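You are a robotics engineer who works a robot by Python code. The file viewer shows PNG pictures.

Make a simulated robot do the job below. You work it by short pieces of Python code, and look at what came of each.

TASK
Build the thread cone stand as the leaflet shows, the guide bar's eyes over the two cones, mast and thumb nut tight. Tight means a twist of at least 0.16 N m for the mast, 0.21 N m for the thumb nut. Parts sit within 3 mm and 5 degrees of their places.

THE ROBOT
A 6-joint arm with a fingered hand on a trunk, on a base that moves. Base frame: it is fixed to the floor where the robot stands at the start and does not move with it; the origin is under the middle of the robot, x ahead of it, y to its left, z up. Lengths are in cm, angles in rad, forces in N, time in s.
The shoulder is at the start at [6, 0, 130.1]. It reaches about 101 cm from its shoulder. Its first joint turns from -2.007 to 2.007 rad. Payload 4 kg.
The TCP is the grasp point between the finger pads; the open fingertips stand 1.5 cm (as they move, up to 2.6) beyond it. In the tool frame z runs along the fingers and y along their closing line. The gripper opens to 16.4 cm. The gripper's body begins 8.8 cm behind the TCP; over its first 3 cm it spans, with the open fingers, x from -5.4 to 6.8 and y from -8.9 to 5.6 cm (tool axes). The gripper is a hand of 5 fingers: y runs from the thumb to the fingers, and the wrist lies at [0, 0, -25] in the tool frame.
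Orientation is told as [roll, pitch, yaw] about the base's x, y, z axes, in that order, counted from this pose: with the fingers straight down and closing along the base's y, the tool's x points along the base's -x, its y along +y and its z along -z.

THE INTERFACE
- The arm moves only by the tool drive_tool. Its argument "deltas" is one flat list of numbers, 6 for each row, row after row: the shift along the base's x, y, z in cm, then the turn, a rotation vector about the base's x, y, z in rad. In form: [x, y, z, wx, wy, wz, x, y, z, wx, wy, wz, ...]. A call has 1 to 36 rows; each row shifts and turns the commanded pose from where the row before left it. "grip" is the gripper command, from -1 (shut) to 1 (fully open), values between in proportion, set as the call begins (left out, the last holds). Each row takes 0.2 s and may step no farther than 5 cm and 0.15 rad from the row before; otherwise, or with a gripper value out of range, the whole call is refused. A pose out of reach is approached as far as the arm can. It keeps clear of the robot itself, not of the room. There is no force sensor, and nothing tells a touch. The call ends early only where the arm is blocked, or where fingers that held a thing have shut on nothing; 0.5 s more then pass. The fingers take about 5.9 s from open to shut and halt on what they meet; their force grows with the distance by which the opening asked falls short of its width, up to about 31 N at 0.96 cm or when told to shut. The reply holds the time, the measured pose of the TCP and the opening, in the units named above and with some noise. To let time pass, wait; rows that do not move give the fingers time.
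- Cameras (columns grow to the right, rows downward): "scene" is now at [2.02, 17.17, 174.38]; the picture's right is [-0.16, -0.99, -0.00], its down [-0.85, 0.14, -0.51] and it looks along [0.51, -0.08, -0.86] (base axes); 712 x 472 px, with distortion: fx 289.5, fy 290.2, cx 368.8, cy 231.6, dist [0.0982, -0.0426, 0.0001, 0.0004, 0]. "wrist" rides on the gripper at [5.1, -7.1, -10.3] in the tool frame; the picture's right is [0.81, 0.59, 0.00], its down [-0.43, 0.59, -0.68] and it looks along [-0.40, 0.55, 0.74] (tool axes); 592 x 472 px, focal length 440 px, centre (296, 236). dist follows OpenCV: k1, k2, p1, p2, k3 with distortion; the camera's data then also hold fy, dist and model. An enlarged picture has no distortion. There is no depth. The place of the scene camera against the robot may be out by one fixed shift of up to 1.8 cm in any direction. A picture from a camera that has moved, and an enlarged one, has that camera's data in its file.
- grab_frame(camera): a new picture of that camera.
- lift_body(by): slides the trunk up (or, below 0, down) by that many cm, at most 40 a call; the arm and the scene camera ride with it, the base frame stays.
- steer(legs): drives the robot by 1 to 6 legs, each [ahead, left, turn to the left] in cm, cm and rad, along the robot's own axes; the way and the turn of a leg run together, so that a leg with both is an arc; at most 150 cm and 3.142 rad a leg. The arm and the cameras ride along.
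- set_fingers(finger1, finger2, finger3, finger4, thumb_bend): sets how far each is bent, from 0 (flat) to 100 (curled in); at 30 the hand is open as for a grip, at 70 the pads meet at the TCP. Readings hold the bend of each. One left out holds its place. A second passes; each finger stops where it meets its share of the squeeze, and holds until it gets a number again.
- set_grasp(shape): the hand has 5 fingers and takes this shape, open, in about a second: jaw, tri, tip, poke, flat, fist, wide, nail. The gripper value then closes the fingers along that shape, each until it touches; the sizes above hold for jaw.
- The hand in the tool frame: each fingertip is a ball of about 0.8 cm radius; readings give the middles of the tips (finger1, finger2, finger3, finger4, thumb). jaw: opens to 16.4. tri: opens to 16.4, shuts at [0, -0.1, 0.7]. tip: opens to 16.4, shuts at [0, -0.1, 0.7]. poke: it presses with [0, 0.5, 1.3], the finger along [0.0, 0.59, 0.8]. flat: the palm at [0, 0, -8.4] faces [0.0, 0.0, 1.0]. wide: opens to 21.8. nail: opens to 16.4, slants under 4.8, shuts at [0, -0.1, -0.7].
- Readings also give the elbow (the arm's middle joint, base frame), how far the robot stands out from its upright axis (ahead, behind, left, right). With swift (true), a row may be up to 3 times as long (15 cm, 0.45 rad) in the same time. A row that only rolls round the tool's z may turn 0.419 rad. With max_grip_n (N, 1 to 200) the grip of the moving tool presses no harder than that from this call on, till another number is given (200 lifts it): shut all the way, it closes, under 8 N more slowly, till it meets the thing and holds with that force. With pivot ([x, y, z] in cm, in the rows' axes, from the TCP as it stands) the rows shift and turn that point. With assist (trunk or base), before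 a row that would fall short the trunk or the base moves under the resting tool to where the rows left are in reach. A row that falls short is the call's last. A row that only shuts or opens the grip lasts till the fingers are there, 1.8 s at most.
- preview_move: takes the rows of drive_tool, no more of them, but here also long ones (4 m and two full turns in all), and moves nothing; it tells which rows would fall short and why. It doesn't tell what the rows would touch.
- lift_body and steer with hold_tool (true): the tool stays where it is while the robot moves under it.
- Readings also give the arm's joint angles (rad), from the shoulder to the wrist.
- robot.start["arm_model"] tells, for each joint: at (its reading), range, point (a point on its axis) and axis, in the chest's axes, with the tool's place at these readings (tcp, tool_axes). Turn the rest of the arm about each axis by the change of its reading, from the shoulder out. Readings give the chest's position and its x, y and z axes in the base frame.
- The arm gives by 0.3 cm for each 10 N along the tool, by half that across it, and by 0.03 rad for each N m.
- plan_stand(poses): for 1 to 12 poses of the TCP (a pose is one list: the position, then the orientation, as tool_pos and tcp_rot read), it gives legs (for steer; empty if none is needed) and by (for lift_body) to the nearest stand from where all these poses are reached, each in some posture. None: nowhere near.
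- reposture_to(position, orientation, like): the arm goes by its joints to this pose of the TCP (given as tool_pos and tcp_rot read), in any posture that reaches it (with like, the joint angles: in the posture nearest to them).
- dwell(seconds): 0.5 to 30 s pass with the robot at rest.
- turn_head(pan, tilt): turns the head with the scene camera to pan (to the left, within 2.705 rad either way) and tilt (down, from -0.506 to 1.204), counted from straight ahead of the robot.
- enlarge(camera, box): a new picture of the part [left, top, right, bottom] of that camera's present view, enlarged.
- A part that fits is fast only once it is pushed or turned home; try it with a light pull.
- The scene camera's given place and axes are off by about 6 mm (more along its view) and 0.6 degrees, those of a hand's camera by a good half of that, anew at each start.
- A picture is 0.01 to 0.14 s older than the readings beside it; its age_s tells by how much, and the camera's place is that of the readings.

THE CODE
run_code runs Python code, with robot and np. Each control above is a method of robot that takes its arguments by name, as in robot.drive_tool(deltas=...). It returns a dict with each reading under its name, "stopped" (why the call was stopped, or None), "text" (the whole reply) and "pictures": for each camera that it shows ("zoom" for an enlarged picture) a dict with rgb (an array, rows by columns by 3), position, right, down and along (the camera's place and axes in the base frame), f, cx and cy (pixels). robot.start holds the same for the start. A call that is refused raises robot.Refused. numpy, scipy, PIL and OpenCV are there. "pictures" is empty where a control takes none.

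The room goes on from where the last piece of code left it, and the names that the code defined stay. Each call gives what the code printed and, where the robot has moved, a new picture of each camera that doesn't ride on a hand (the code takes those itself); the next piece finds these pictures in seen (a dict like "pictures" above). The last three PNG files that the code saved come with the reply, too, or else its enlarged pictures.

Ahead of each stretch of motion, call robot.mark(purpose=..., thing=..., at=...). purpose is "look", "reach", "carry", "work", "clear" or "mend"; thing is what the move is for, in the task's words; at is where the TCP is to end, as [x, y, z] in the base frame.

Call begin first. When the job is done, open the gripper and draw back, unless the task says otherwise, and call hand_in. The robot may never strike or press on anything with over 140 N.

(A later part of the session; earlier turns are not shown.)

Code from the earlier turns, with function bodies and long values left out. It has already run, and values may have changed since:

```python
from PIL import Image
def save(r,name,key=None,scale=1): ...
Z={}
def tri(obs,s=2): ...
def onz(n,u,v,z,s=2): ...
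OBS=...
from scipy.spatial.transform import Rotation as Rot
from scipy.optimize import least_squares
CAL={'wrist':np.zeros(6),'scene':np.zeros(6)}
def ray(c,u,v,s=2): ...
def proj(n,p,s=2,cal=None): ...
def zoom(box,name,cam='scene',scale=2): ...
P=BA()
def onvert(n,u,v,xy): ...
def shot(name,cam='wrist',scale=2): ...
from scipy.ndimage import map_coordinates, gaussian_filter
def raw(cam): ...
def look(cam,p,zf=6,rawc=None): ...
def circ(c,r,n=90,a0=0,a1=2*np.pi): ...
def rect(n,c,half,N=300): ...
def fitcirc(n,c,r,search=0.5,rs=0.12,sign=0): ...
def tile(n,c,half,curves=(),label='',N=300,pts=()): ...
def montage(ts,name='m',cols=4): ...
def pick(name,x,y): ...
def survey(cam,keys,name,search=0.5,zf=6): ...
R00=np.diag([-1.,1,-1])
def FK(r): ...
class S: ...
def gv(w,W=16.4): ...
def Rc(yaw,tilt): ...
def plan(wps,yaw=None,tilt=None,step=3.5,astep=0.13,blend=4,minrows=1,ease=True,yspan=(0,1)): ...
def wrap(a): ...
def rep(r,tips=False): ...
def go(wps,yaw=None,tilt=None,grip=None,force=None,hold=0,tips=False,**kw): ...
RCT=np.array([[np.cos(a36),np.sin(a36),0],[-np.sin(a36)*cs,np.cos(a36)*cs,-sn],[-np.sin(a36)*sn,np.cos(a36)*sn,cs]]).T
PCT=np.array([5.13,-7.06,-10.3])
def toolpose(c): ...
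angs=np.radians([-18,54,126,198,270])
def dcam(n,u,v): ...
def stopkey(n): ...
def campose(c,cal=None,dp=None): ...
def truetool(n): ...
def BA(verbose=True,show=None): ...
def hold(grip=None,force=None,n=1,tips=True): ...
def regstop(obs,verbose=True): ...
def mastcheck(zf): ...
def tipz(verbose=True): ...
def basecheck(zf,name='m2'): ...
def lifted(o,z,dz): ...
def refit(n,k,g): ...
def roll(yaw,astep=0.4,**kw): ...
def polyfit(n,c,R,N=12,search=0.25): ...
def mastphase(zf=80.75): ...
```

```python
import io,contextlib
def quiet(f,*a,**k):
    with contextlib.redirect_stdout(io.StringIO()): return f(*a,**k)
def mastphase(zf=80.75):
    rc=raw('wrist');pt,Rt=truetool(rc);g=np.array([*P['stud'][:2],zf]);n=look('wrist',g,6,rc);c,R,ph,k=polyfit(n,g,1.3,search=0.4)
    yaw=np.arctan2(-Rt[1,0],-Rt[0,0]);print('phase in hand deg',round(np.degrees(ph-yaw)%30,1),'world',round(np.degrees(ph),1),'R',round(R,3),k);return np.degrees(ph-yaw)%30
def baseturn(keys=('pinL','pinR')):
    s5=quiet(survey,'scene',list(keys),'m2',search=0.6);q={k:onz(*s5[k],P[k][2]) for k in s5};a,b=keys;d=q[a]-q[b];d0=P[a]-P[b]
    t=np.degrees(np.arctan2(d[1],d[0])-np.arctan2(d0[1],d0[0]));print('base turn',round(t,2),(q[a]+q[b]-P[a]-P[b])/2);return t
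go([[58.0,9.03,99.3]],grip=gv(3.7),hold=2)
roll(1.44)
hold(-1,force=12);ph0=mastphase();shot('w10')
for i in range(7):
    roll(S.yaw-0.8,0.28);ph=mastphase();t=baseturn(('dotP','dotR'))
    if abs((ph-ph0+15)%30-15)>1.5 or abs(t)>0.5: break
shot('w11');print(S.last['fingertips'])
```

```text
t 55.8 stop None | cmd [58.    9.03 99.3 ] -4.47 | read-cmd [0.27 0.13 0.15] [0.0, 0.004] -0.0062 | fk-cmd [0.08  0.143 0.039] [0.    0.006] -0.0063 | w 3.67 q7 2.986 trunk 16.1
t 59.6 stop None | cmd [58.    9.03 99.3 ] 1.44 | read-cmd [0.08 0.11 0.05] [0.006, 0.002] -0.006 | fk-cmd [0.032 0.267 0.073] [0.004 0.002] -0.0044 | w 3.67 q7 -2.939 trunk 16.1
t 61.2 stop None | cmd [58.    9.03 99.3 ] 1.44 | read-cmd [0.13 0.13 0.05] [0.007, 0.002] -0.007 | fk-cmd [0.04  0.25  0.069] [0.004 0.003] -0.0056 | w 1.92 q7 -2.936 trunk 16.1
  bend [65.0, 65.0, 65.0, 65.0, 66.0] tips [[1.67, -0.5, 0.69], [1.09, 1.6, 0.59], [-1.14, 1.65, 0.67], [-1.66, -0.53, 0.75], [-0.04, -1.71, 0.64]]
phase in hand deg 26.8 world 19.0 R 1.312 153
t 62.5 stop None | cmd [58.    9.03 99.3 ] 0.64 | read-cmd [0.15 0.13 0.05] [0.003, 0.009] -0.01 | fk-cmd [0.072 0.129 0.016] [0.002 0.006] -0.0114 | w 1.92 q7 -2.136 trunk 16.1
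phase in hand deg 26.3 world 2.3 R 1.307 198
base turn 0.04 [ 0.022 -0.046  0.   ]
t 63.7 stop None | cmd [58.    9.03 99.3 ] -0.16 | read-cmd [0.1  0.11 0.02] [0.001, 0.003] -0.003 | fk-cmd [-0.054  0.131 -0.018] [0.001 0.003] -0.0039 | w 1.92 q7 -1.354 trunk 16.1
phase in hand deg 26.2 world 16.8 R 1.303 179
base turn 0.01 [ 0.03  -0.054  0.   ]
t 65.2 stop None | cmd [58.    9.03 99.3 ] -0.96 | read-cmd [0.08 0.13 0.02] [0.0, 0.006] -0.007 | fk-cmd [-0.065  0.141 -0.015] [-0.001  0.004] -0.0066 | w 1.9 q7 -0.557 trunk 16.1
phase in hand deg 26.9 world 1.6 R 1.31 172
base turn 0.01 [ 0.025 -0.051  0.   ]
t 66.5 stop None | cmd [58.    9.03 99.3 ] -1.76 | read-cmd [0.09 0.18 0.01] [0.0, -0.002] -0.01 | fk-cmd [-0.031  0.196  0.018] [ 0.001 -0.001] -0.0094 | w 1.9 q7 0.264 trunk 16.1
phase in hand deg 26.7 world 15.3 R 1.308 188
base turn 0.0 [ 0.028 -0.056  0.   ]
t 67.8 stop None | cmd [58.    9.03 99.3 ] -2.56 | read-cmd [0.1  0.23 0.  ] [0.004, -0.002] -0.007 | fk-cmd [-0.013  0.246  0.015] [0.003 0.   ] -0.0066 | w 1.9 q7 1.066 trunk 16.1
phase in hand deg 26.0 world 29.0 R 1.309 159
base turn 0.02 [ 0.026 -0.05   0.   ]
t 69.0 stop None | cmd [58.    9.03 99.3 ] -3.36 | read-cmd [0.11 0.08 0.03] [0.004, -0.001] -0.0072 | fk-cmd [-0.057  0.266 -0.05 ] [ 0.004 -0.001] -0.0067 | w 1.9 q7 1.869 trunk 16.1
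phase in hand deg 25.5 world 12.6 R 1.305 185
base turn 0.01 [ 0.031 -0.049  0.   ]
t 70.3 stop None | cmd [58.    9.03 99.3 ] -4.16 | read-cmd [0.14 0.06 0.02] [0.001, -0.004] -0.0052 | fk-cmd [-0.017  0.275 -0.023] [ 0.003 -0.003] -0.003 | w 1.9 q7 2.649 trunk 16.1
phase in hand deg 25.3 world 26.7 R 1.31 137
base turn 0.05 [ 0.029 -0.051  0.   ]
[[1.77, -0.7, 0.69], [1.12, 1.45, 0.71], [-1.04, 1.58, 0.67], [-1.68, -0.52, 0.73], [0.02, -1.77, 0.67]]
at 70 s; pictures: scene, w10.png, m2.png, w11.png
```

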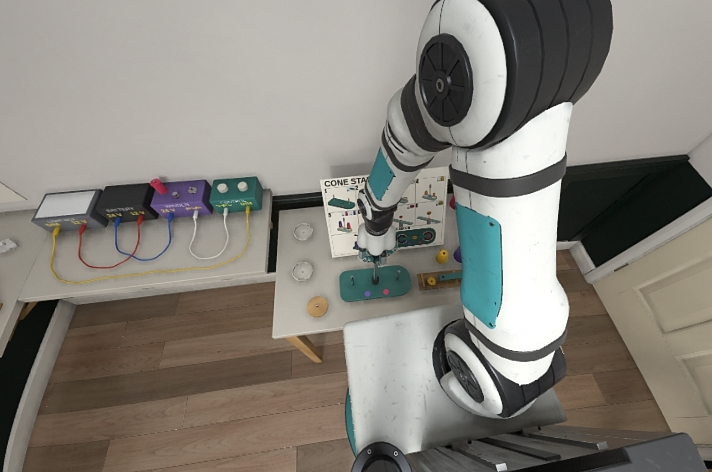

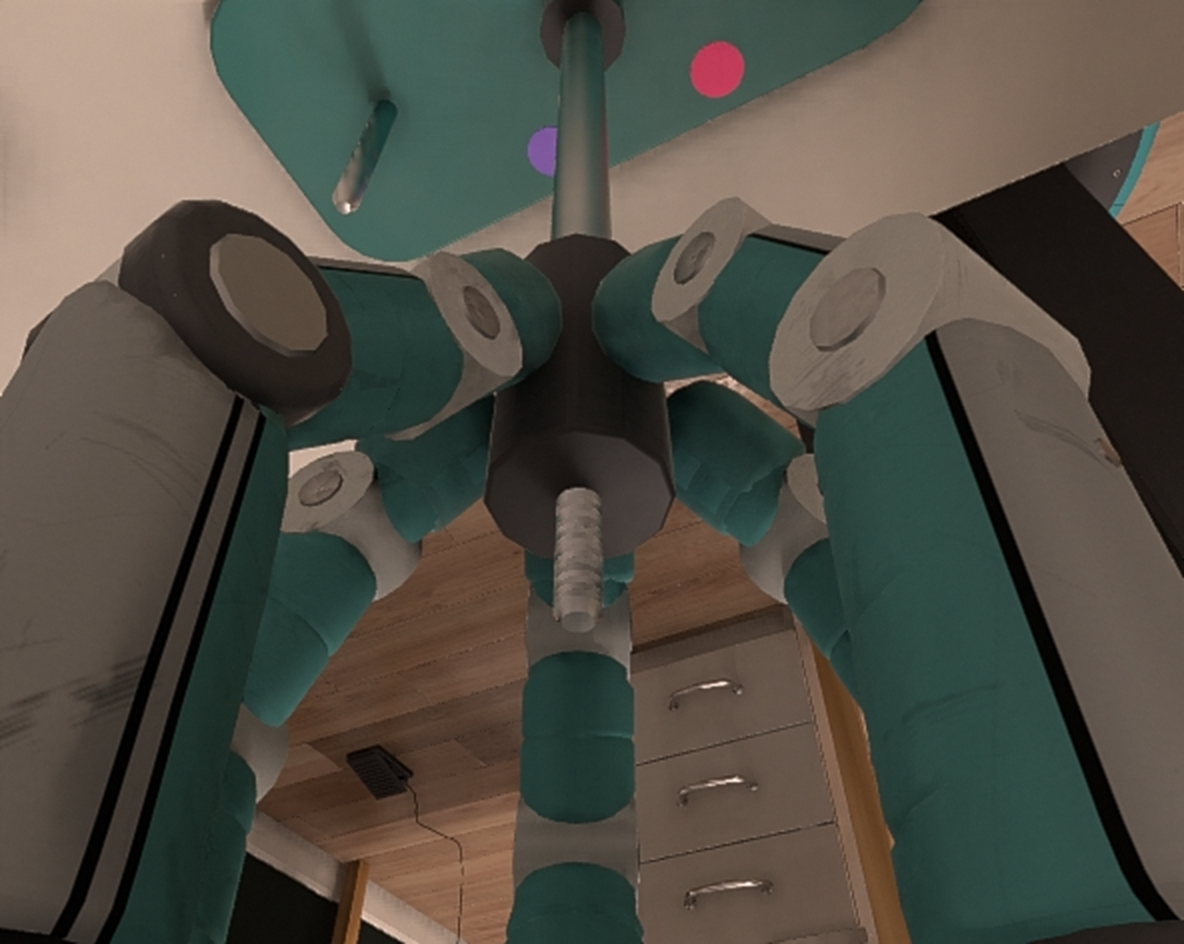

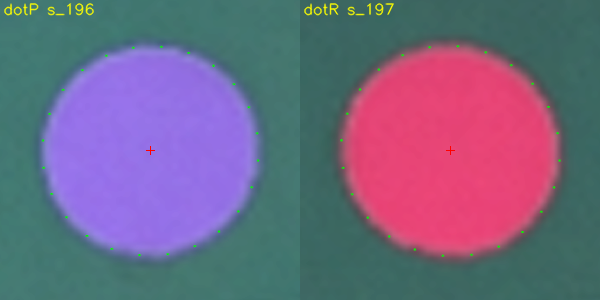

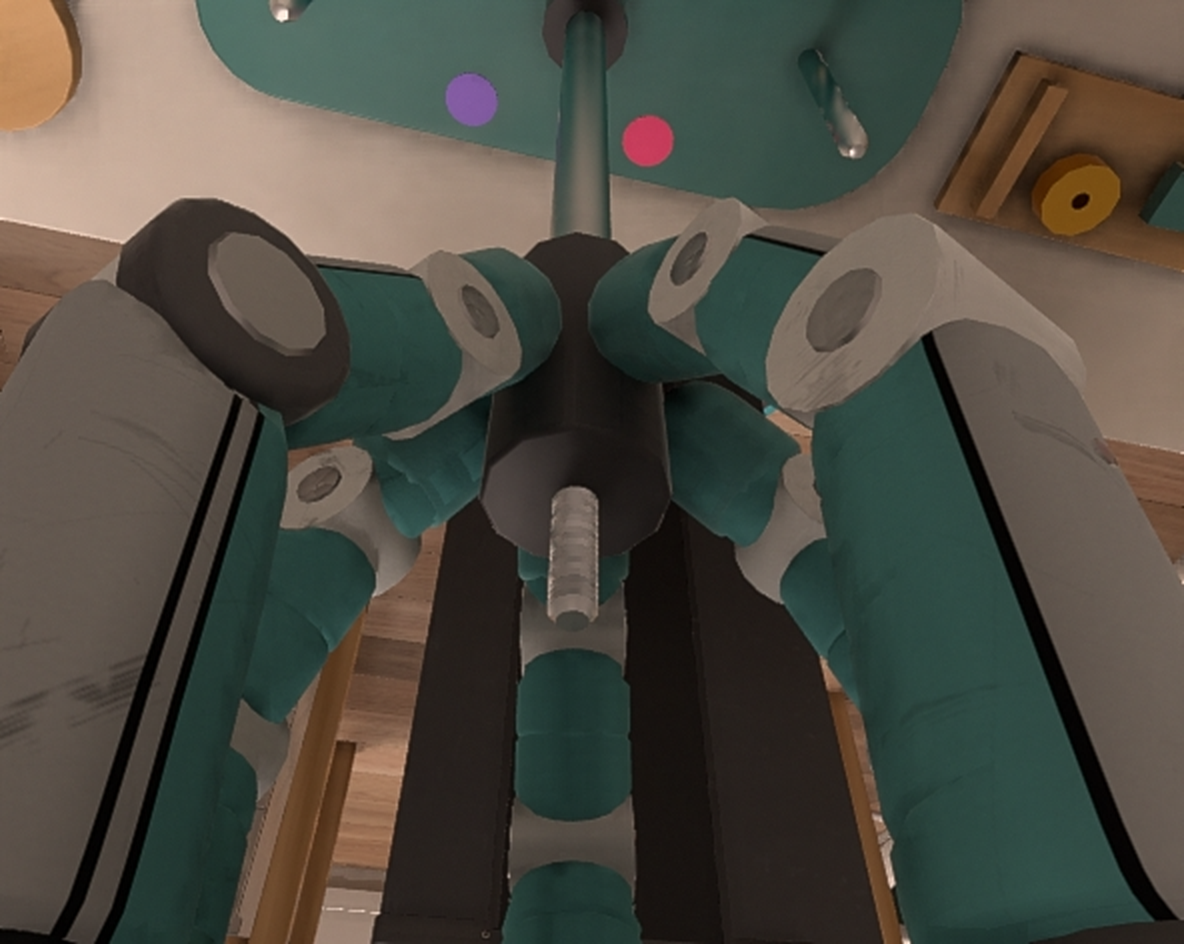

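```python
basecheck(80.7)
go([[58.0,9.03,99.2]],grip=gv(3.7),hold=2)
roll(1.44)
hold(-1,force=12);ph0=mastphase(80.65);shot('w10')
for i in range(7):
    roll(S.yaw-0.8,0.28);ph=mastphase(80.65);t=baseturn(('dotP','dotR'))
    if abs((ph-ph0+15)%30-15)>2 or abs(t)>0.5: break
shot('w11');print(S.last['fingertips'])
```

```text
foot s_198 [ 0.025 -0.049  0.   ] 1.28 0.54
dotR s_199 [ 0.03  -0.056  0.   ] 0.917 1.0
dotP s_200 [ 0.028 -0.045  0.   ] 0.909 1.0
pinL s_201 [ 0.034 -0.062  0.   ] 0.205 0.89
pinR s_202 [ 0.024 -0.053  0.   ] 0.201 0.96
base turn deg -0.045633205138048374 shift [ 0.029 -0.057  0.   ] foot [ 0.036 -0.055 -1.5  ]
t 71.4 stop None | cmd [58.    9.03 99.2 ] -4.16 | read-cmd [ 0.24  0.01 -0.12] [0.003, -0.001] -0.0012 | fk-cmd [ 0.097  0.092 -0.112] [ 0.002 -0.001] -0.0023 | w 3.47 q7 2.648 trunk 16.1
t 75.1 stop None | cmd [58.    9.03 99.2 ] 1.44 | read-cmd [0.37 0.04 0.12] [0.002, 0.003] -0.007 | fk-cmd [0.131 0.249 0.053] [0.003 0.003] -0.0046 | w 3.73 q7 -2.936 trunk 16.1
t 76.6 stop None | cmd [58.    9.03 99.2 ] 1.44 | read-cmd [0.33 0.08 0.  ] [0.004, 0.003] -0.008 | fk-cmd [ 0.127  0.221 -0.03 ] [0.003 0.004] -0.0067 | w 1.86 q7 -2.932 trunk 16.1
  bend [66.0, 64.0, 64.0, 66.0, 66.0] tips [[1.61, -0.47, 0.59], [1.15, 1.57, 0.77], [-1.22, 1.63, 0.76], [-1.74, -0.65, 0.54], [-0.03, -1.58, 0.73]]
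phase in hand deg 4.6 world 26.7 R 1.319 179
t 78.1 stop None | cmd [58.    9.03 99.2 ] 0.64 | read-cmd [ 0.15 -0.02 -0.11] [0.003, 0.005] -0.002 | fk-cmd [-0.005  0.106 -0.069] [0.002 0.004] -0.0023 | w 1.86 q7 -2.147 trunk 16.1
phase in hand deg 5.6 world 12.2 R 1.306 198
base turn -0.08 [ 0.024 -0.033  0.   ]
t 79.5 stop None | cmd [58.    9.03 99.2 ] -0.16 | read-cmd [ 0.18 -0.05 -0.02] [0.001, 0.005] -0.005 | fk-cmd [-0.016  0.088 -0.093] [0.    0.006] -0.0069 | w 1.87 q7 -1.351 trunk 16.1
phase in hand deg 10.6 world 1.1 R 1.308 202
base turn -0.05 [ 0.021 -0.034  0.   ]
[[1.6, -0.59, 0.56], [1.23, 1.46, 0.76], [-0.96, 1.6, 0.6], [-1.71, -0.5, 0.58], [-0.03, -1.58, 0.73]]
at 80 s; pictures: scene, w10.png, m2.png, w11.png
```

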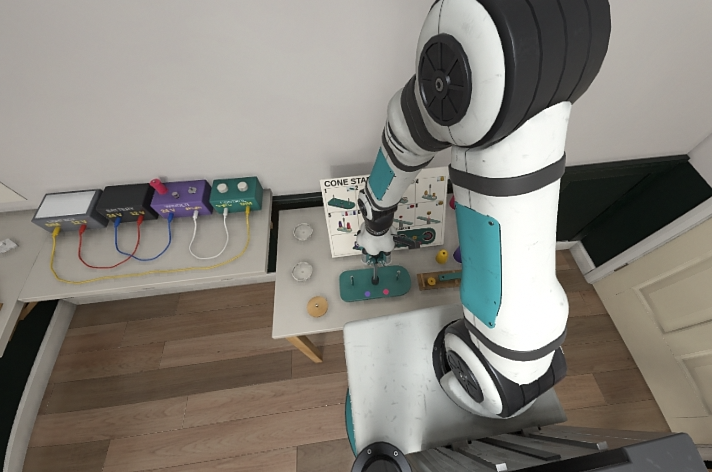

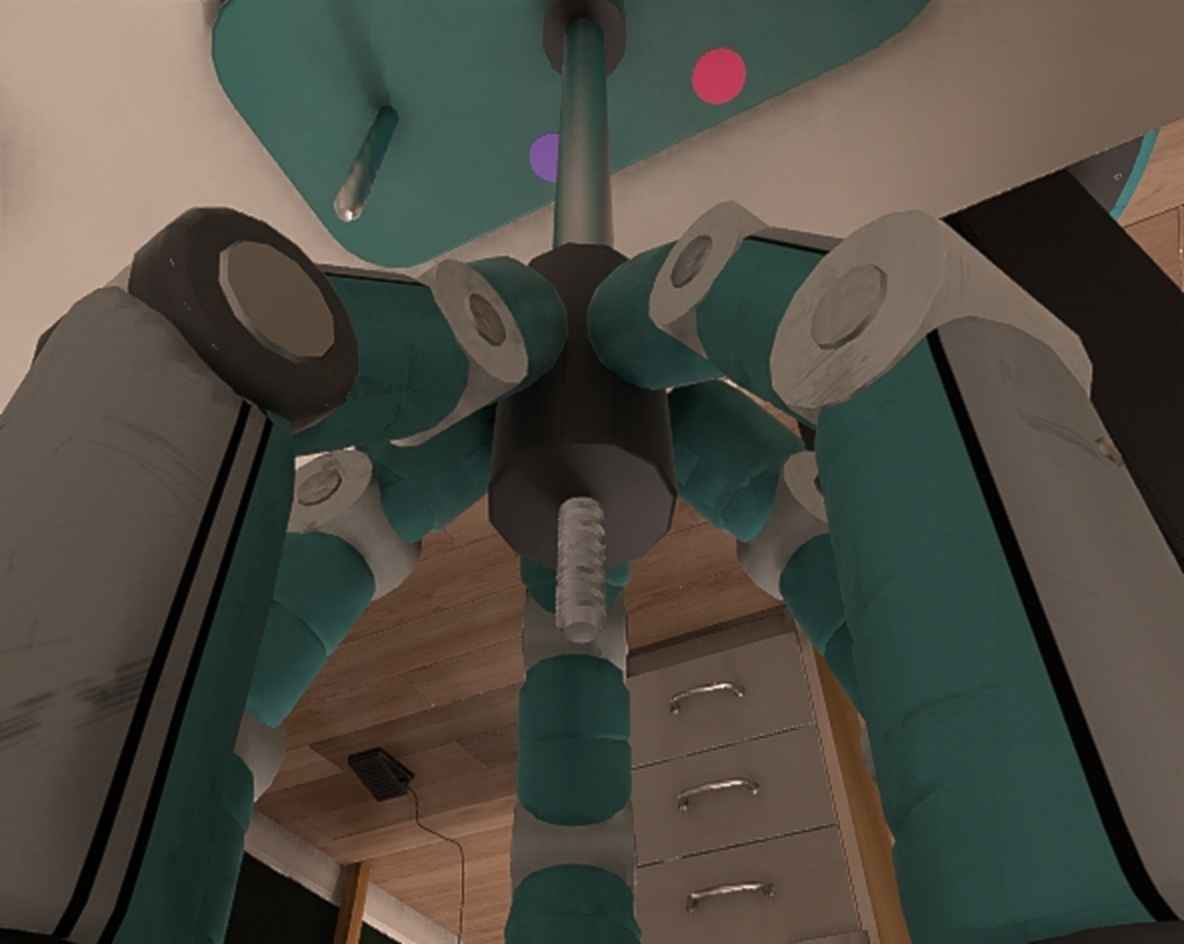

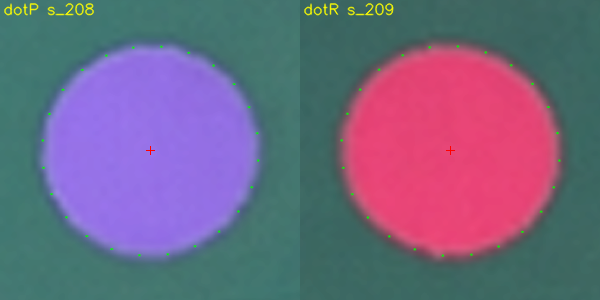

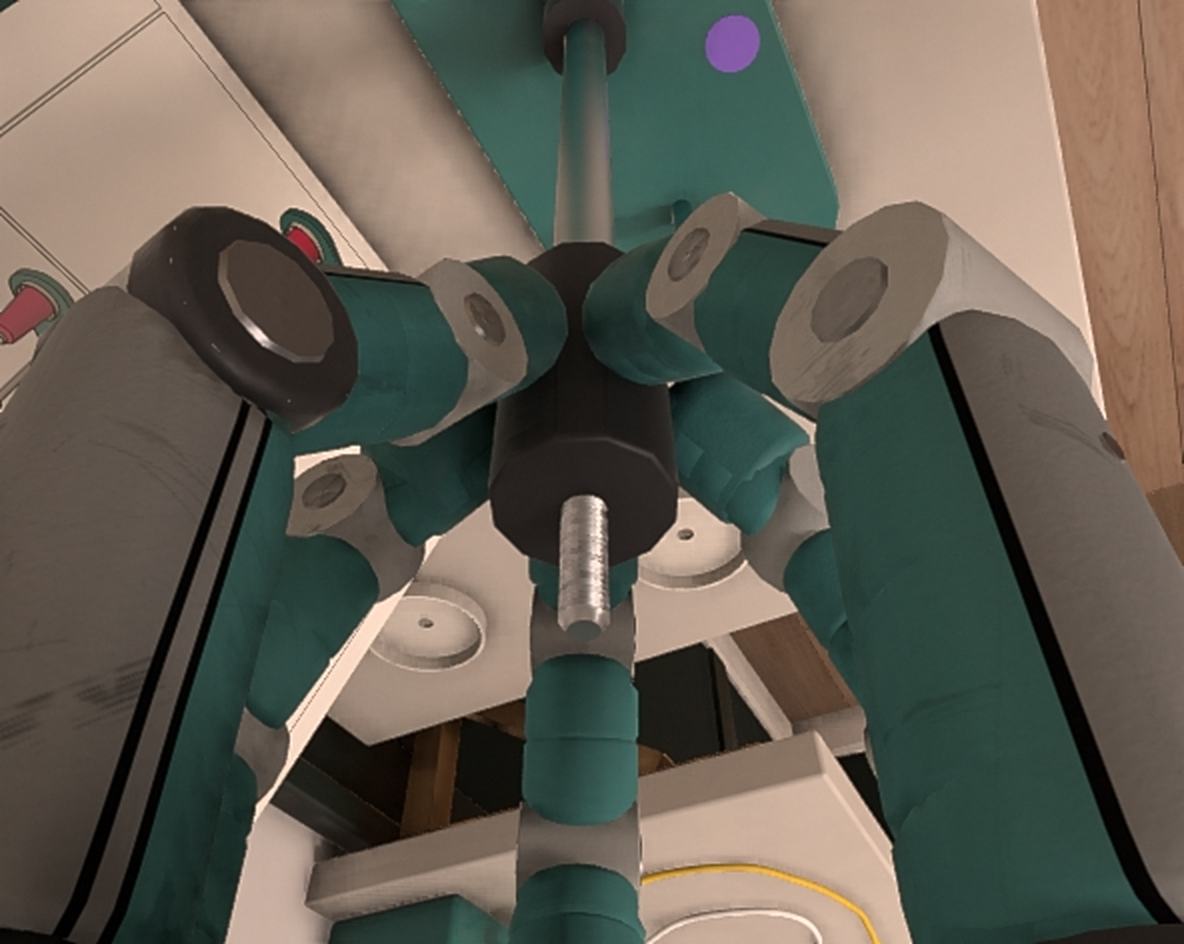

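```python
sD=survey('wrist',['dish1','dish2','dotP'],'m1',search=0.5)
hold(-1,force=22);mastphase(80.65)
roll(S.yaw-0.25,0.12,tips=True);ph=mastphase(80.65);t=baseturn(('dotP','dotR'));shot('w11');print(S.last['joint angles'])
```

```text
dish1 w_210 [-0.097  0.053  0.   ] 0.464 1.0
dish2 w_211 [-0.145  0.008  0.   ] 0.463 1.0
dotP w_212 [-0.095  0.05   0.   ] 0.902 1.0
t 80.2 stop None | cmd [58.    9.03 99.2 ] -0.16 | read-cmd [ 0.17 -0.06 -0.05] [0.002, 0.005] -0.003 | fk-cmd [-0.02   0.085 -0.102] [0.001 0.006] -0.0049 | w 1.89 q7 -1.354 trunk 16.1
  bend [66.0, 65.0, 65.0, 66.0, 66.0] tips [[1.6, -0.59, 0.56], [1.15, 1.32, 0.66], [-1.03, 1.64, 0.57], [-1.61, -0.53, 0.58], [0.01, -1.62, 0.59]]
phase in hand deg 10.0 world 0.5 R 1.309 200
t 81.3 stop None | cmd [58.    9.03 99.2 ] -0.41 | read-cmd [ 0.14 -0.05 -0.04] [0.003, 0.008] 0.003 | fk-cmd [-0.146  0.094 -0.132] [0.002 0.01 ] 0.0019 | w 1.89 q7 -1.126 trunk 16.1
  bend [66.0, 65.0, 65.0, 66.0, 66.0] tips [[1.6, -0.59, 0.56], [1.15, 1.32, 0.66], [-1.03, 1.64, 0.57], [-1.61, -0.53, 0.58], [0.01, -1.62, 0.59]]
phase in hand deg 10.9 world 17.5 R 1.31 191
base turn -0.15 [ 0.023 -0.046  0.   ]
[-0.309, 0.4, 0.0, 2.405, 0.023, 0.344, -1.126]
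at 81 s; pictures: scene, m1.png, m2.png, w11.png
```

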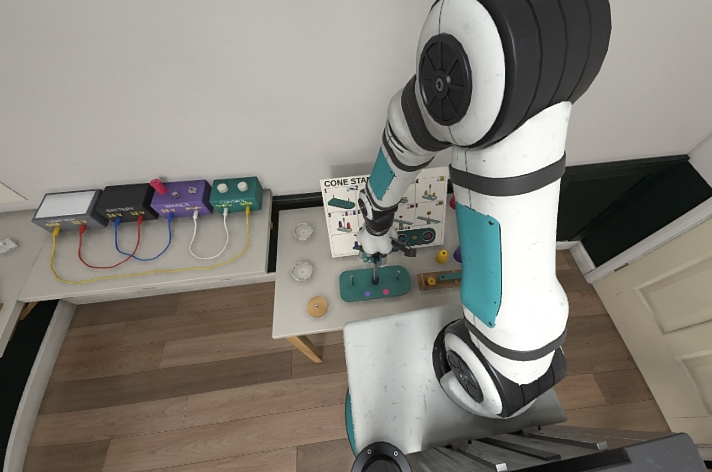

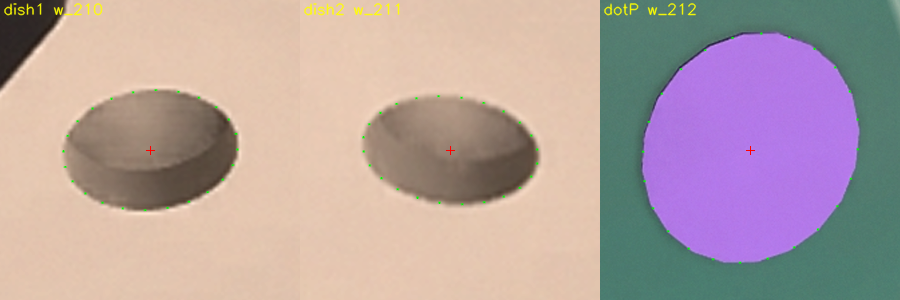

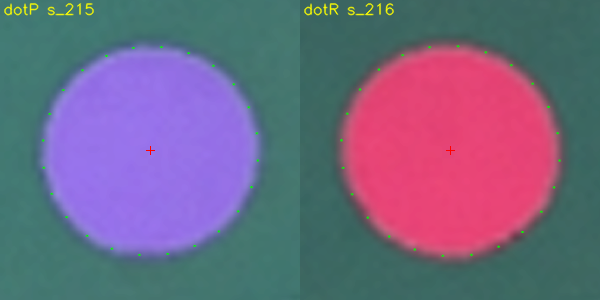

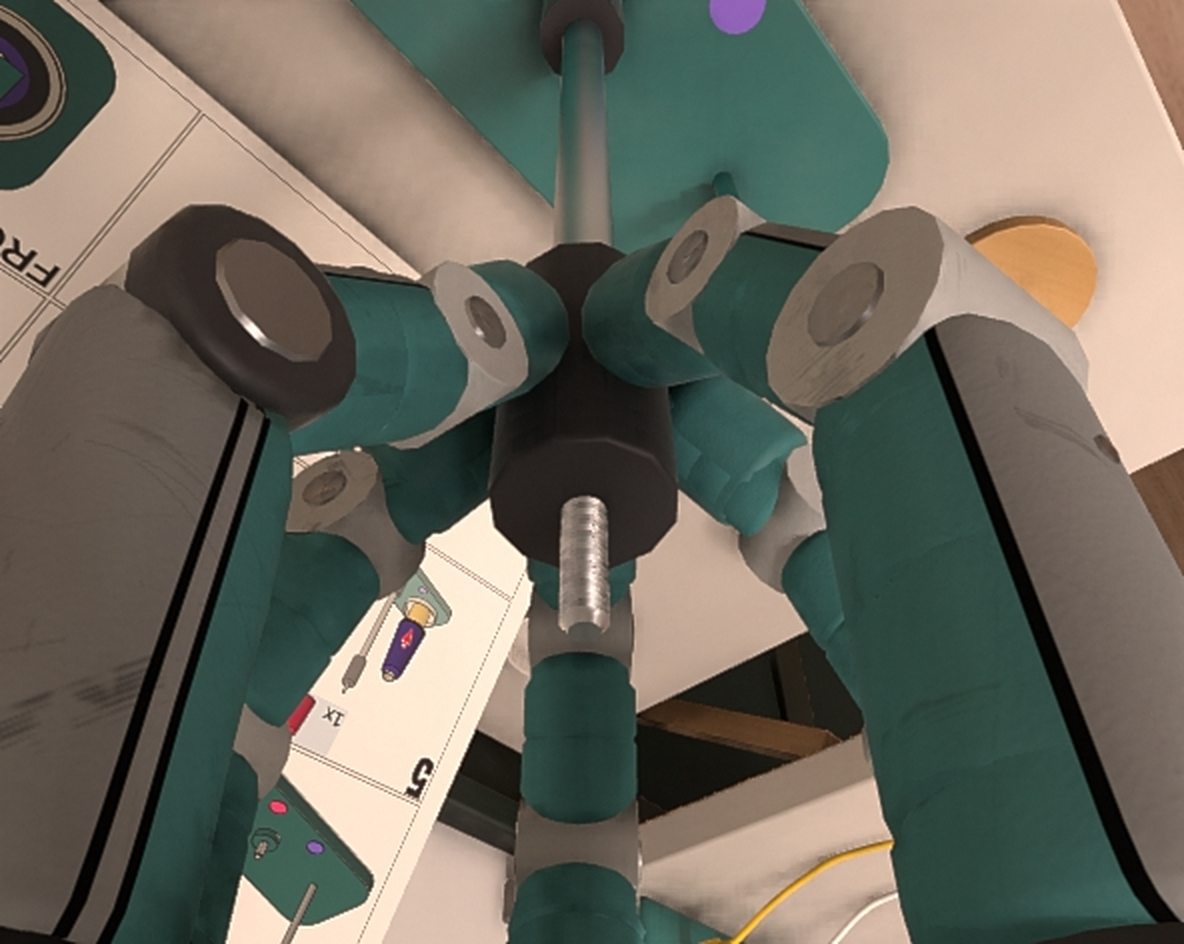

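```python
roll(S.yaw-0.22,0.12,tips=True);ph=mastphase(80.65);t=baseturn(('dotP','dotR'));print(S.last['joint angles'])
```

```text
t 82.1 stop None | cmd [58.    9.03 99.2 ] -0.63 | read-cmd [ 0.07  0.02 -0.08] [-0.003, 0.005] 0.011 | fk-cmd [-0.091 -0.004  0.006] [-0.002  0.003] 0.0095 | w 1.89 q7 -0.888 trunk 16.1
  bend [66.0, 65.0, 65.0, 66.0, 66.0] tips [[1.63, -0.71, 0.58], [1.26, 1.39, 0.61], [-0.99, 1.53, 0.53], [-1.61, -0.42, 0.56], [0.01, -1.62, 0.59]]
phase in hand deg 16.3 world 10.8 R 1.307 175
base turn -0.05 [ 0.022 -0.031  0.   ]
[-0.316, 0.398, 0.0, 2.407, 0.003, 0.34, -0.888]
at 82 s; pictures: scene, m2.png
```

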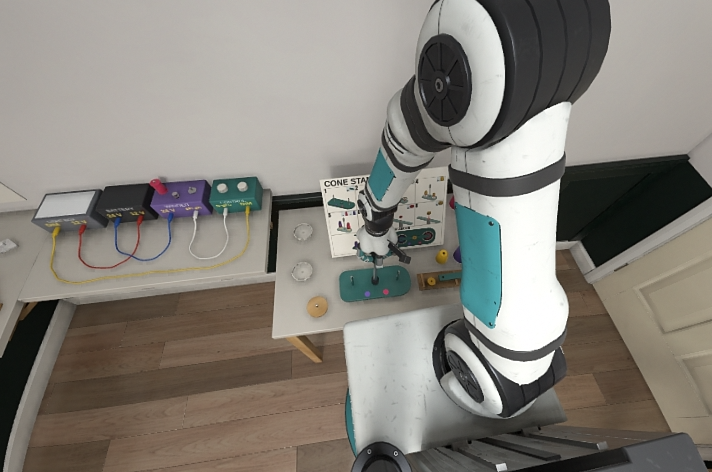

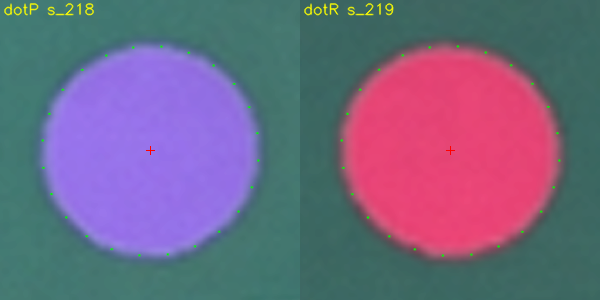

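```python
robot.mark(purpose='clear',thing='mast',at=[58,9.03,106.5])
hold(gv(4.0));mastphase(80.65);tipz()
for k in sD: OBS[k].append(sD[k])
BA(show=['dish1','dish2','pinL','pinR','stud','tabFL'])
ts=[]
n1=look('scene',P['dish1'],6);n2=look('scene',P['dish2'],6)
for k,ns in (('dish1',['wc','w_210',n1]),('dish2',['p1','w_211',n2])):
    ob=[]
    for n in ns:
        g=P[k]+[0,0,1.1];c,rr,q=fitcirc(n,g,3.42,0.3,0.02);print(k,n,c-g,rr,q);ob.append((n,*proj(n,c)))
        ts.append(tile(n,P[k]+[0,0,.5],4.4,[circ(g,3.65,50),circ(P[k]-[0,0,.3],3.65,50)],N=480))
    print(tri(ob)[0]-P[k])
montage(ts,'m1',3)
```

```text
t 83.5 stop None | cmd [58.    9.03 99.2 ] -0.63 | read-cmd [0.29 0.23 0.08] [-0.002, 0.003] -0.004 | fk-cmd [ 0.181  0.251 -0.004] [-0.  0.] -0.0021 | w 3.95 q7 -0.878 trunk 16.1
  bend [60.0, 60.0, 60.0, 60.0, 60.0] tips [[2.76, -0.9, 0.72], [1.67, 2.14, 0.78], [-1.77, 2.36, 0.7], [-2.7, -0.94, 0.69], [-0.07, -2.8, 0.62]]
phase in hand deg 17.4 world 11.1 R 1.312 150
tip in tool [ 0.024  0.019 -3.431] 0.2 0.6
cost 126.06957470290635 184 [3.483 0.462 0.943]
wrist [0.233 0.119 0.458] [ 0.346  0.659 -0.119] [0.015 0.075 0.096] [1.004 0.959 0.901]
scene [-1.074  0.027  0.037] [-0.017 -2.804 14.603] [0.103 0.117 0.126] [0.925 1.012 0.835]
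p1 [ 0.011 -0.017  0.003] [ 0.167  0.119 -0.026]
wc [ 0.073 -0.095 -0.039] [0.021 0.594 1.725]
s_17 [-0.003  0.01  -0.001] [-0.09  -0.033  0.012]
w_26 [-0.019 -0.146 -0.061] [ 1.629 -0.396  0.169]
w_145 [0.137 0.037 0.074] [ 0.275  0.489 -1.014]
w_55 [ 0.069  0.037 -0.013] [-0.254  1.561  0.411]
s_59 [-0.005  0.006 -0.001] [-0.062 -0.045  0.008]
w_116 [ 0.029  0.06  -0.013] [0.374 0.847 0.375]
w_211 [-0.039  0.006  0.011] [-0.422 -0.984 -0.94 ]
w_136 [-0.075  0.044  0.058] [-0.547 -2.122 -0.778]
w_37 [-0.091  0.047  0.005] [-0.371 -0.701 -0.186]
w_50 [-0.147  0.037  0.   ] [-0.377 -0.521  0.292]
s_52 [-0.004  0.001 -0.001] [-0.015 -0.041  0.008]
stud [57.985  9.105 79.662] [0.033 0.04  0.124] [('p2', 1.1), ('wc', 0.2), ('s_12', 0.5), ('w_29', 0.3)]
pinR [55.63   1.627 85.179] [0.028 0.034 0.121] [('p2', 1.3), ('wc', 0.5), ('s_13', 0.4), ('w_30', 1.5), ('s_63', 0.2), ('w_146', 1.4)]
pinL [60.346 16.569 85.169] [0.033 0.04  0.121] [('p2', 0.4), ('wc', 0.8), ('s_14', 0.2), ('w_58', 0.5), ('s_62', 0.3), ('w_118', 0.6), ('w_137', 0.7), ('w_149', 1.0)]
dish1 [72.883 31.135 76.547] [0.05  0.058 0.131] [('p1', 0.8), ('wc', 0.4), ('s_15', 0.4), ('w_31', 0.5), ('w_210', 0.5)]
tabFL [55.688 46.586 76.237] [0.062 0.076 0.137] [('p1', 2.2), ('wc', 1.5)]
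dish2 [88.736 25.804 76.545] [0.065 0.062 0.132] [('p1', 0.9), ('s_16', 0.1), ('w_211', 0.4)]
dish1 wc [-0.205 -0.393  0.   ] 3.3681434534155756 0.8055555555555556
dish1 w_210 [-0.124 -0.166  0.   ] 3.380610418807094 0.3888888888888889
dish1 s_222 [-0.092 -0.059  0.   ] 3.3955759762553397 1.0
[-0.009 -0.043  0.933]
dish2 p1 [-0.13  -0.107  0.   ] 3.503968840610286 0.8194444444444444
dish2 w_211 [-0.228 -0.148  0.   ] 3.3846526889259203 0.6805555555555556
dish2 s_223 [-0.115 -0.033  0.   ] 3.3993073044590023 1.0
[-0.037 -0.058  0.968]
at 84 s; pictures: scene, m1.png
```

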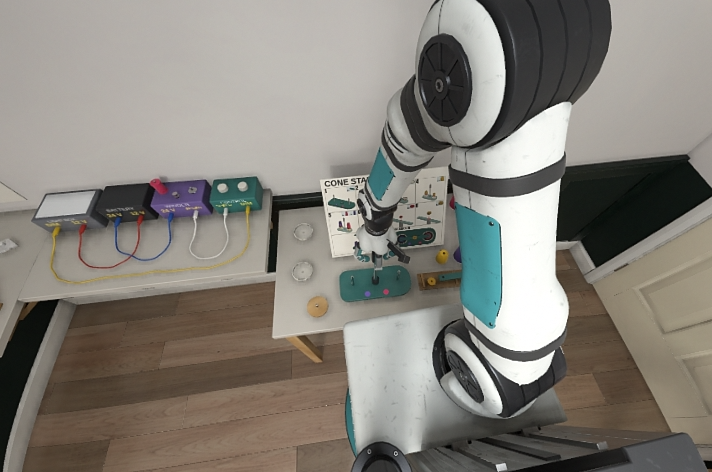

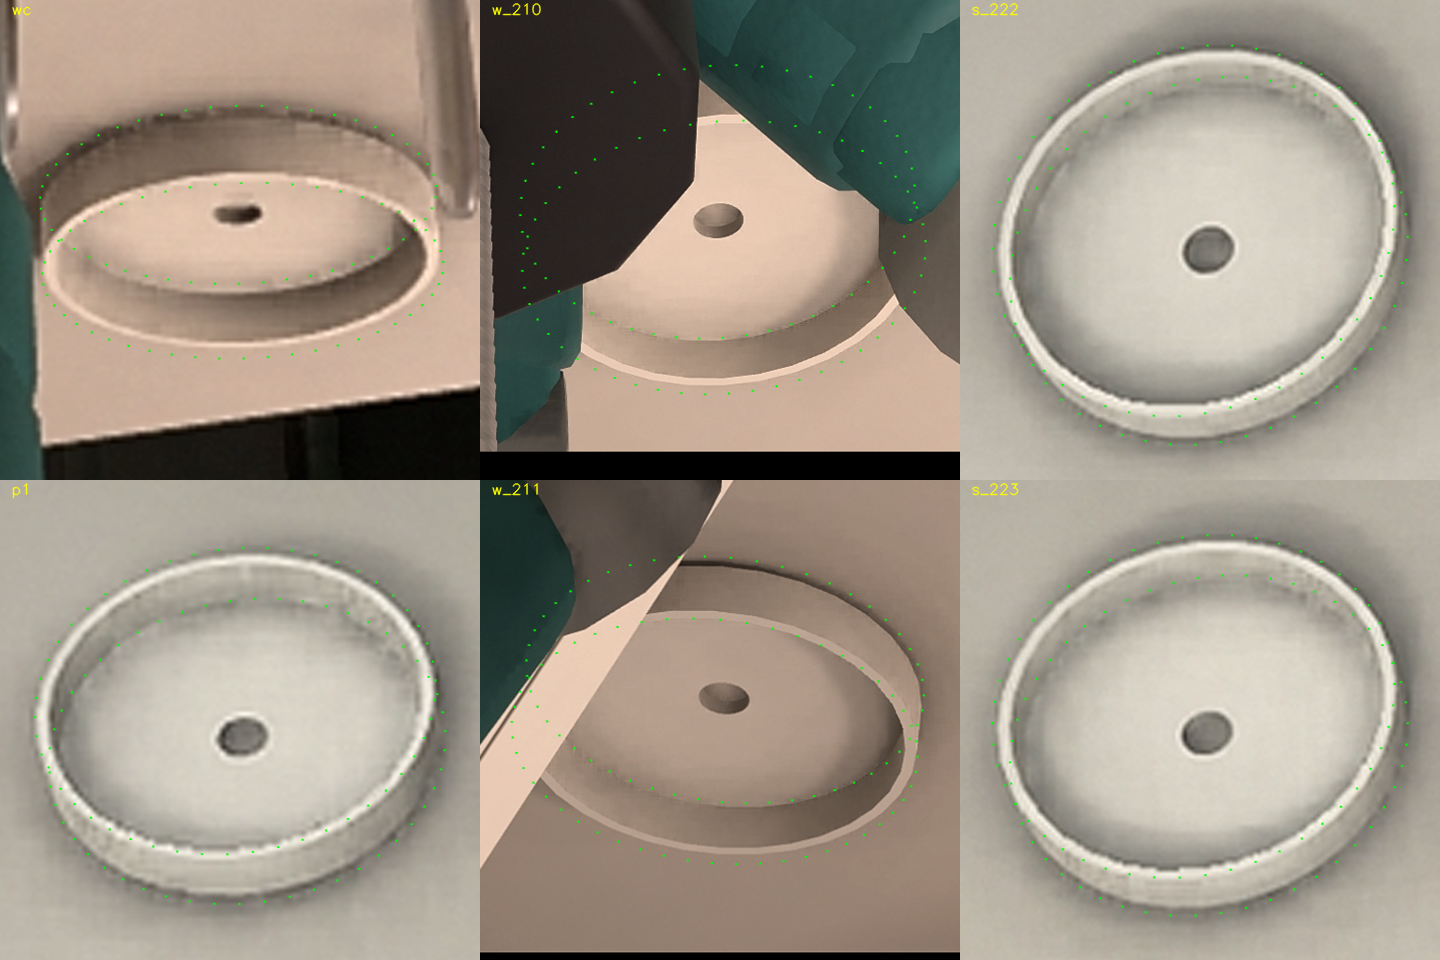

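```python
def fpt(n,u,v,fi,t):
    e=CAL['wrist'];o=PCT+RCT@e[:3];d=RCT@Rot.from_rotvec(e[3:]).as_matrix()@dcam(n,u,v)
    er=np.array([np.cos(angs[fi]),np.sin(angs[fi]),0]);et=np.array([-er[1],er[0],0]);et*=np.sign(et@o)
    p=o+d*(t-o@et)/(d@et);return round(p@er,2),round(p[2],2)
print('w5.07 PIP',fpt('w2',986,203,0,1.1),'DIP',fpt('w2',788,157,0,1.0))
print('w3.88 PIP',fpt('w3',933,243,0,1.1),'DIP',fpt('w3',750,197,0,1.0))
print('w2.5 PIP',fpt('w4',848,306,0,1.1),'DIP',fpt('w4',691,262,0,1.0))
zt=76.25
BL=onz('z1',66,402,zt,1);BR=onz('z1',578,450,zt,1)
for h in (102,102.5,103):
    TL=onz('z1',66,26,h,1);TR=onz('z1',651,71,h,1);print(h,np.linalg.norm(TL-TR),np.linalg.norm(BL-BR))
TL=onz('z1',66,26,102.3,1);TR=onz('z1',651,71,102.3,1);print(BL,BR,TL,TR)
n=look('scene',[58,9,118],2.6);Image.fromarray(Z[n]['rgb']).resize((1424,950),Image.LANCZOS).save('m1.png')
t=tile(n,[58,9.1,116],14,[circ([58.1,9.1,99.2+h],rr,60) for h,rr in ((10,5.5),(25,5))],N=900);montage([t],'m1')
for k in P: print(k,P[k])
```

```text
w5.07 PIP (np.float64(6.3), np.float64(-4.61)) DIP (np.float64(5.1), np.float64(-1.44))
w3.88 PIP (np.float64(5.89), np.float64(-4.53)) DIP (np.float64(4.56), np.float64(-1.39))
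w2.5 PIP (np.float64(5.16), np.float64(-4.37)) DIP (np.float64(3.62), np.float64(-1.38))
102 42.68183463954537 42.45490501788762
102.5 42.38682798137554 42.45490501788762
103 42.0918213232057 42.45490501788762
[73.917 19.386 76.25 ] [ 61.59 -21.24  76.25] [ 88.662  14.991 102.3  ] [ 76.21  -25.649 102.3  ]
washer [ 43.045 -31.2    77.224]
barR [ 45.451 -28.208  78.437]
barM [ 47.553 -20.665  78.435]
barL [ 49.646 -13.129  78.439]
nut [50.04  -8.811 78.254]
y1 [ 39.266 -20.852  81.058]
y2 [ 56.616 -17.185  81.062]
purple [ 54.442 -24.223  87.282]
dotR [53.281  7.219 77.722]
dotP [55.221 13.343 77.722]
stud [57.985  9.105 79.662]
pinR [55.63   1.627 85.179]
pinL [60.346 16.569 85.169]
dish1 [72.883 31.135 76.547]
tabFL [55.688 46.586 76.237]
brdFR [ 39.902 -32.608  76.767]
brdBR [ 45.577 -34.477  76.769]
brdFL [49.306 -4.081 76.767]
brdBL [54.96  -5.891 76.77 ]
pink [ 75.18  -35.595  87.28 ]
dish2 [88.736 25.804 76.545]
mtip [ 58.115   9.124 103.322]
knob [58.721 30.174 99.61 ]
foot [57.994  9.094 80.7  ]
disc [58.639 30.422 77.01 ]
mtip0 [ 58.663  30.418 101.515]
footA [57.888  8.764 83.304]
tipB [ 57.991   9.069 103.33 ]
footB [57.987  9.094 81.174]
at 84 s; pictures: m1.png
```

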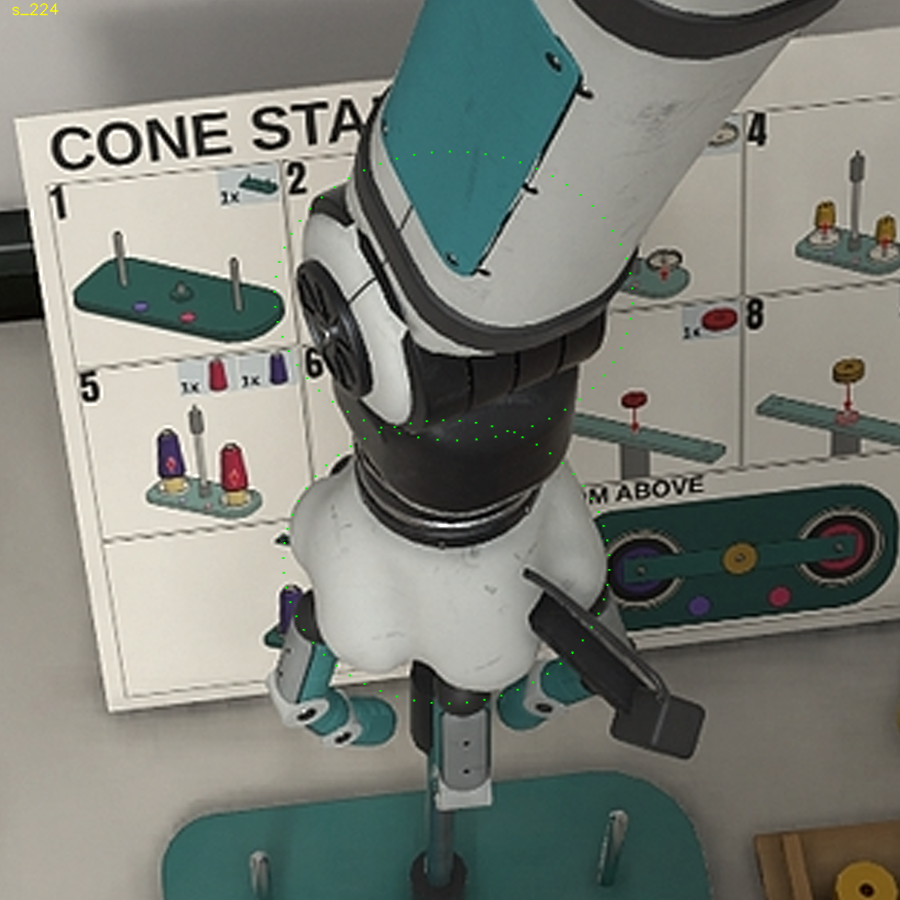

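```python
def handpts(w):
    out=[]
    ch=np.array([[4.5,-9.2],[6.3+(w-5.07)*.36,-4.6-(w-5.07)*.07],[5.1+(w-5.07)*.46,-1.44],[w/2+0.95,0.5]])
    for a in angs:
        for j in range(3):
            for t in np.linspace(0,1,4):
                q=ch[j]*(1-t)+ch[j+1]*t;out.append([q[0]*np.cos(a),q[0]*np.sin(a),q[1],1.25 if j<2 else 1.25-.3*t])
        out+= [[3.4*np.cos(a),3.4*np.sin(a),-11,2.3]]
    out+=[[0,0,-z,rr] for z,rr in ((13,4.6),(17,3.8),(21,4.2),(25,5))]
    out+=[[5.3,-7.3,-10.8,2.1],[4,-5.5,-12,1.5]]
    return np.array(out)
OBJ={}
def setobj(k,xy,z0,z1,r): OBJ[k]=(np.array(xy[:2]),z0,z1,r)
setobj('rod',P['stud'],78,102.8,0.6);setobj('knob',P['stud'],95.8,100.8,1.3);setobj('foot',P['stud'],77.7,80.7,1.3)
for k in('pinL','pinR'): setobj(k,P[k],77.7,85.2,0.4)
for k in('dish1','dish2'): setobj(k,P[k],zt,77.45,3.6)
for k in('y1','y2'): setobj(k,P[k],zt,81.06,2.1)
for k in('purple','pink'): setobj(k,P[k],zt,87.3,2.0);setobj(k+'b',P[k],zt,82,2.7)
setobj('peg',P['disc'],zt,79,0.5);setobj('disc',P['disc'],zt,77,3.5);setobj('nut',P['nut'],zt,78.3,1.4)
def clear(wps,w,skip=(),held=None,**kw):
    rows,_,_,_=plan(wps,**kw);p=S.pos.copy();R=Rc(S.yaw,S.tilt);m={}
    ws=np.linspace(w[0],w[1],len(rows)) if np.ndim(w) else [w]*len(rows)
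    if np.ndim(w): ws=w[0]+np.clip((np.arange(len(rows))+1)*0.56*np.sign(w[1]-w[0]),-abs(w[1]-w[0]),abs(w[1]-w[0]))
    for i,row in enumerate(rows):
        H=handpts(ws[i])
        if held is not None: H=np.vstack([H,held])
        for _ in range(3):
            p=p+row[:3]/3;R=Rot.from_rotvec(row[3:]/3)*R;Q=p+H[:,:3]@(R.as_matrix()@R00).T;d={}
            for k,(xy,z0,z1,rr) in OBJ.items():
                if k in skip: continue
                dr=np.linalg.norm(Q[:,:2]-xy,axis=1)-rr;dz=np.maximum(Q[:,2]-z1,z0-Q[:,2]);d[k]=(np.hypot(np.maximum(dr,0),np.maximum(dz,0))-H[:,3]).min()
            u=BR-BL;v=TL-BL;a=np.clip((Q-BL)@u/(u@u),0,1);b=np.clip((Q-BL)@v/(v@v),0,1);d['leaflet']=(np.linalg.norm(Q-BL-np.outer(a,u)-np.outer(b,v),axis=1)-H[:,3]).min()
            for k in d:
                if d[k]<m.get(k,(99,))[0]: m[k]=(round(float(d[k]),1),i)
    print(len(rows),'rows; clearances',{k:v for k,v in m.items() if v[0]<4});return min(v[0] for v in m.values())
def sgo(wps,w,skip=(),held=None,need=0.5,grip=None,force=None,tips=False,hold=0,**kw):
    assert clear(wps,w,skip,held,**kw)>=need
    return go(wps,grip=grip,force=force,tips=tips,hold=hold,**kw)
robot.mark(purpose='reach',thing='dish',at=[88.74,25.8,77.8])
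r=sgo([[58,9.03,109],[82,28,103],[88.74,25.8,90],[88.74,25.8,81.5]],(4,8.7),skip=('knob',),yaw=-0.934,grip=gv(8.7),blend=[4,10,6],step=3.6,tips=True)
shot('w12');pt,Rt=truetool('w12');print(pt-S.pos,Rt[:,2])
s=survey('wrist',['dish2'],'m1',search=0.6)
```

```text
19 rows; clearances {'rod': (1.6, 0), 'dish2': (3.0, 18), 'leaflet': (3.0, 16)}
t 88.3 stop None | cmd [88.74 25.8  81.5 ] -0.934 | read-cmd [0.24 0.09 0.17] [0.001, 0.005] -0.002 | fk-cmd [0.339 0.205 0.068] [-0.001  0.006] -0.0016 | w 8.59 q7 -0.36 trunk 16.1
  bend [49.0, 49.0, 49.0, 49.0, 49.0] tips [[4.78, -1.64, 0.75], [2.99, 4.12, 0.64], [-2.99, 4.1, 0.63], [-4.96, -1.53, 0.79], [-0.08, -5.11, 0.75]]
[0.201 0.094 0.027] [-0.002  0.004 -1.   ]
dish2 w_225 [-0.349  0.127  0.   ] 0.468 1.0
at 88 s; pictures: scene, w12.png, m1.png
```

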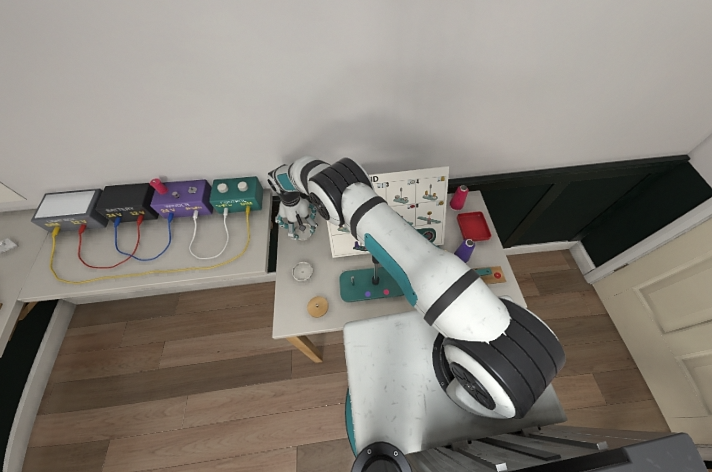

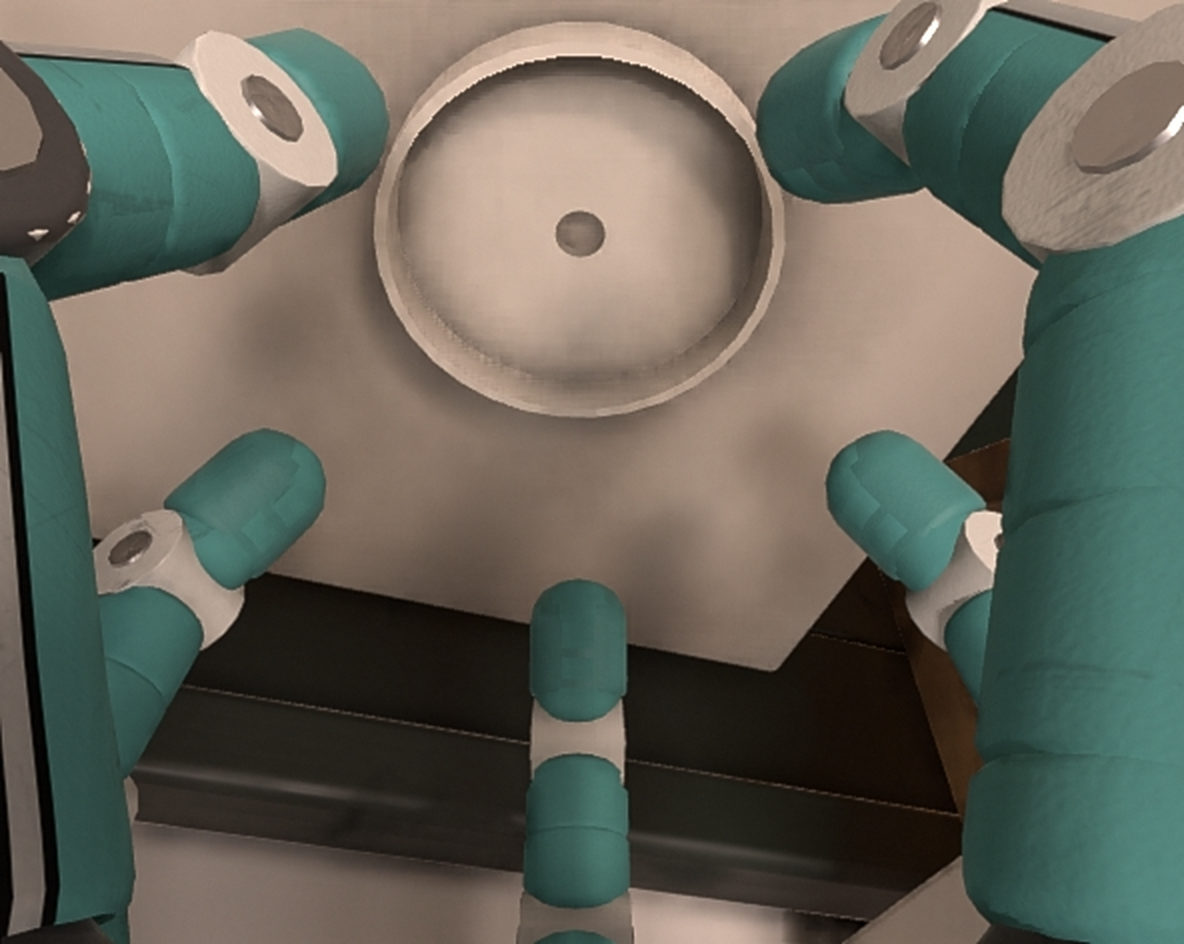

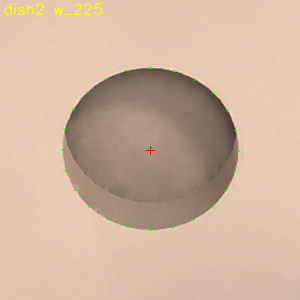

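```python
def circ3d(n,g,R,search=0.5,rs=0.03,sign=0):
    c,rr,q=fitcirc(n,g,R,search,rs,sign);o,_=campose(Z[n]);return o+(c-o)*R/rr,rr,q
n=look('wrist',P['dish2']+[-.35,.12,0.9],2.1)
for R in (3.4,3.6):
    c,rr,q=circ3d(n,P['dish2']+[-.35,.12,0.9],R,0.12,0.025);print(R,c,rr,q,'rel',c-pt,'hole',onz(*s['dish2'],c[2]-0.9)-pt)
for nn,k in((n1,'dish1'),(n2,'dish2'),('w_211','dish2')):
    for R in (3.4,3.6): print(nn,fitcirc(nn,P[k]+[0,0,0.9],R,0.08,0.015))
montage([tile(n,c,4.2,[circ(c,3.4,60),circ(c,3.6,60)],N=800)],'m1')
```

```text
3.4 [88.371 25.927 77.469] 3.4059744943013306 0.75 rel [-0.57   0.033 -4.057] hole [-0.567  0.037 -4.957]
3.6 [88.351 25.925 77.51 ] 3.616614175755665 0.7638888888888888 rel [-0.59   0.031 -4.017] hole [-0.588  0.037 -4.917]
s_222 (array([72.89 , 31.087, 77.447]), np.float64(3.4026014004052163), np.float64(1.0))
s_222 (array([72.89 , 31.087, 77.447]), np.float64(3.6111988501982486), np.float64(0.9722222222222222))
s_223 (array([88.753, 25.771, 77.445]), np.float64(3.4060763751292735), np.float64(1.0))
s_223 (array([88.755, 25.772, 77.445]), np.float64(3.6111383629166243), np.float64(1.0))
w_211 (array([88.739, 25.798, 77.445]), np.float64(3.4060011479116317), np.float64(0.6805555555555556))
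w_211 (array([88.738, 25.802, 77.445]), np.float64(3.615252024606025), np.float64(0.7222222222222222))
at 88 s; pictures: m1.png
```

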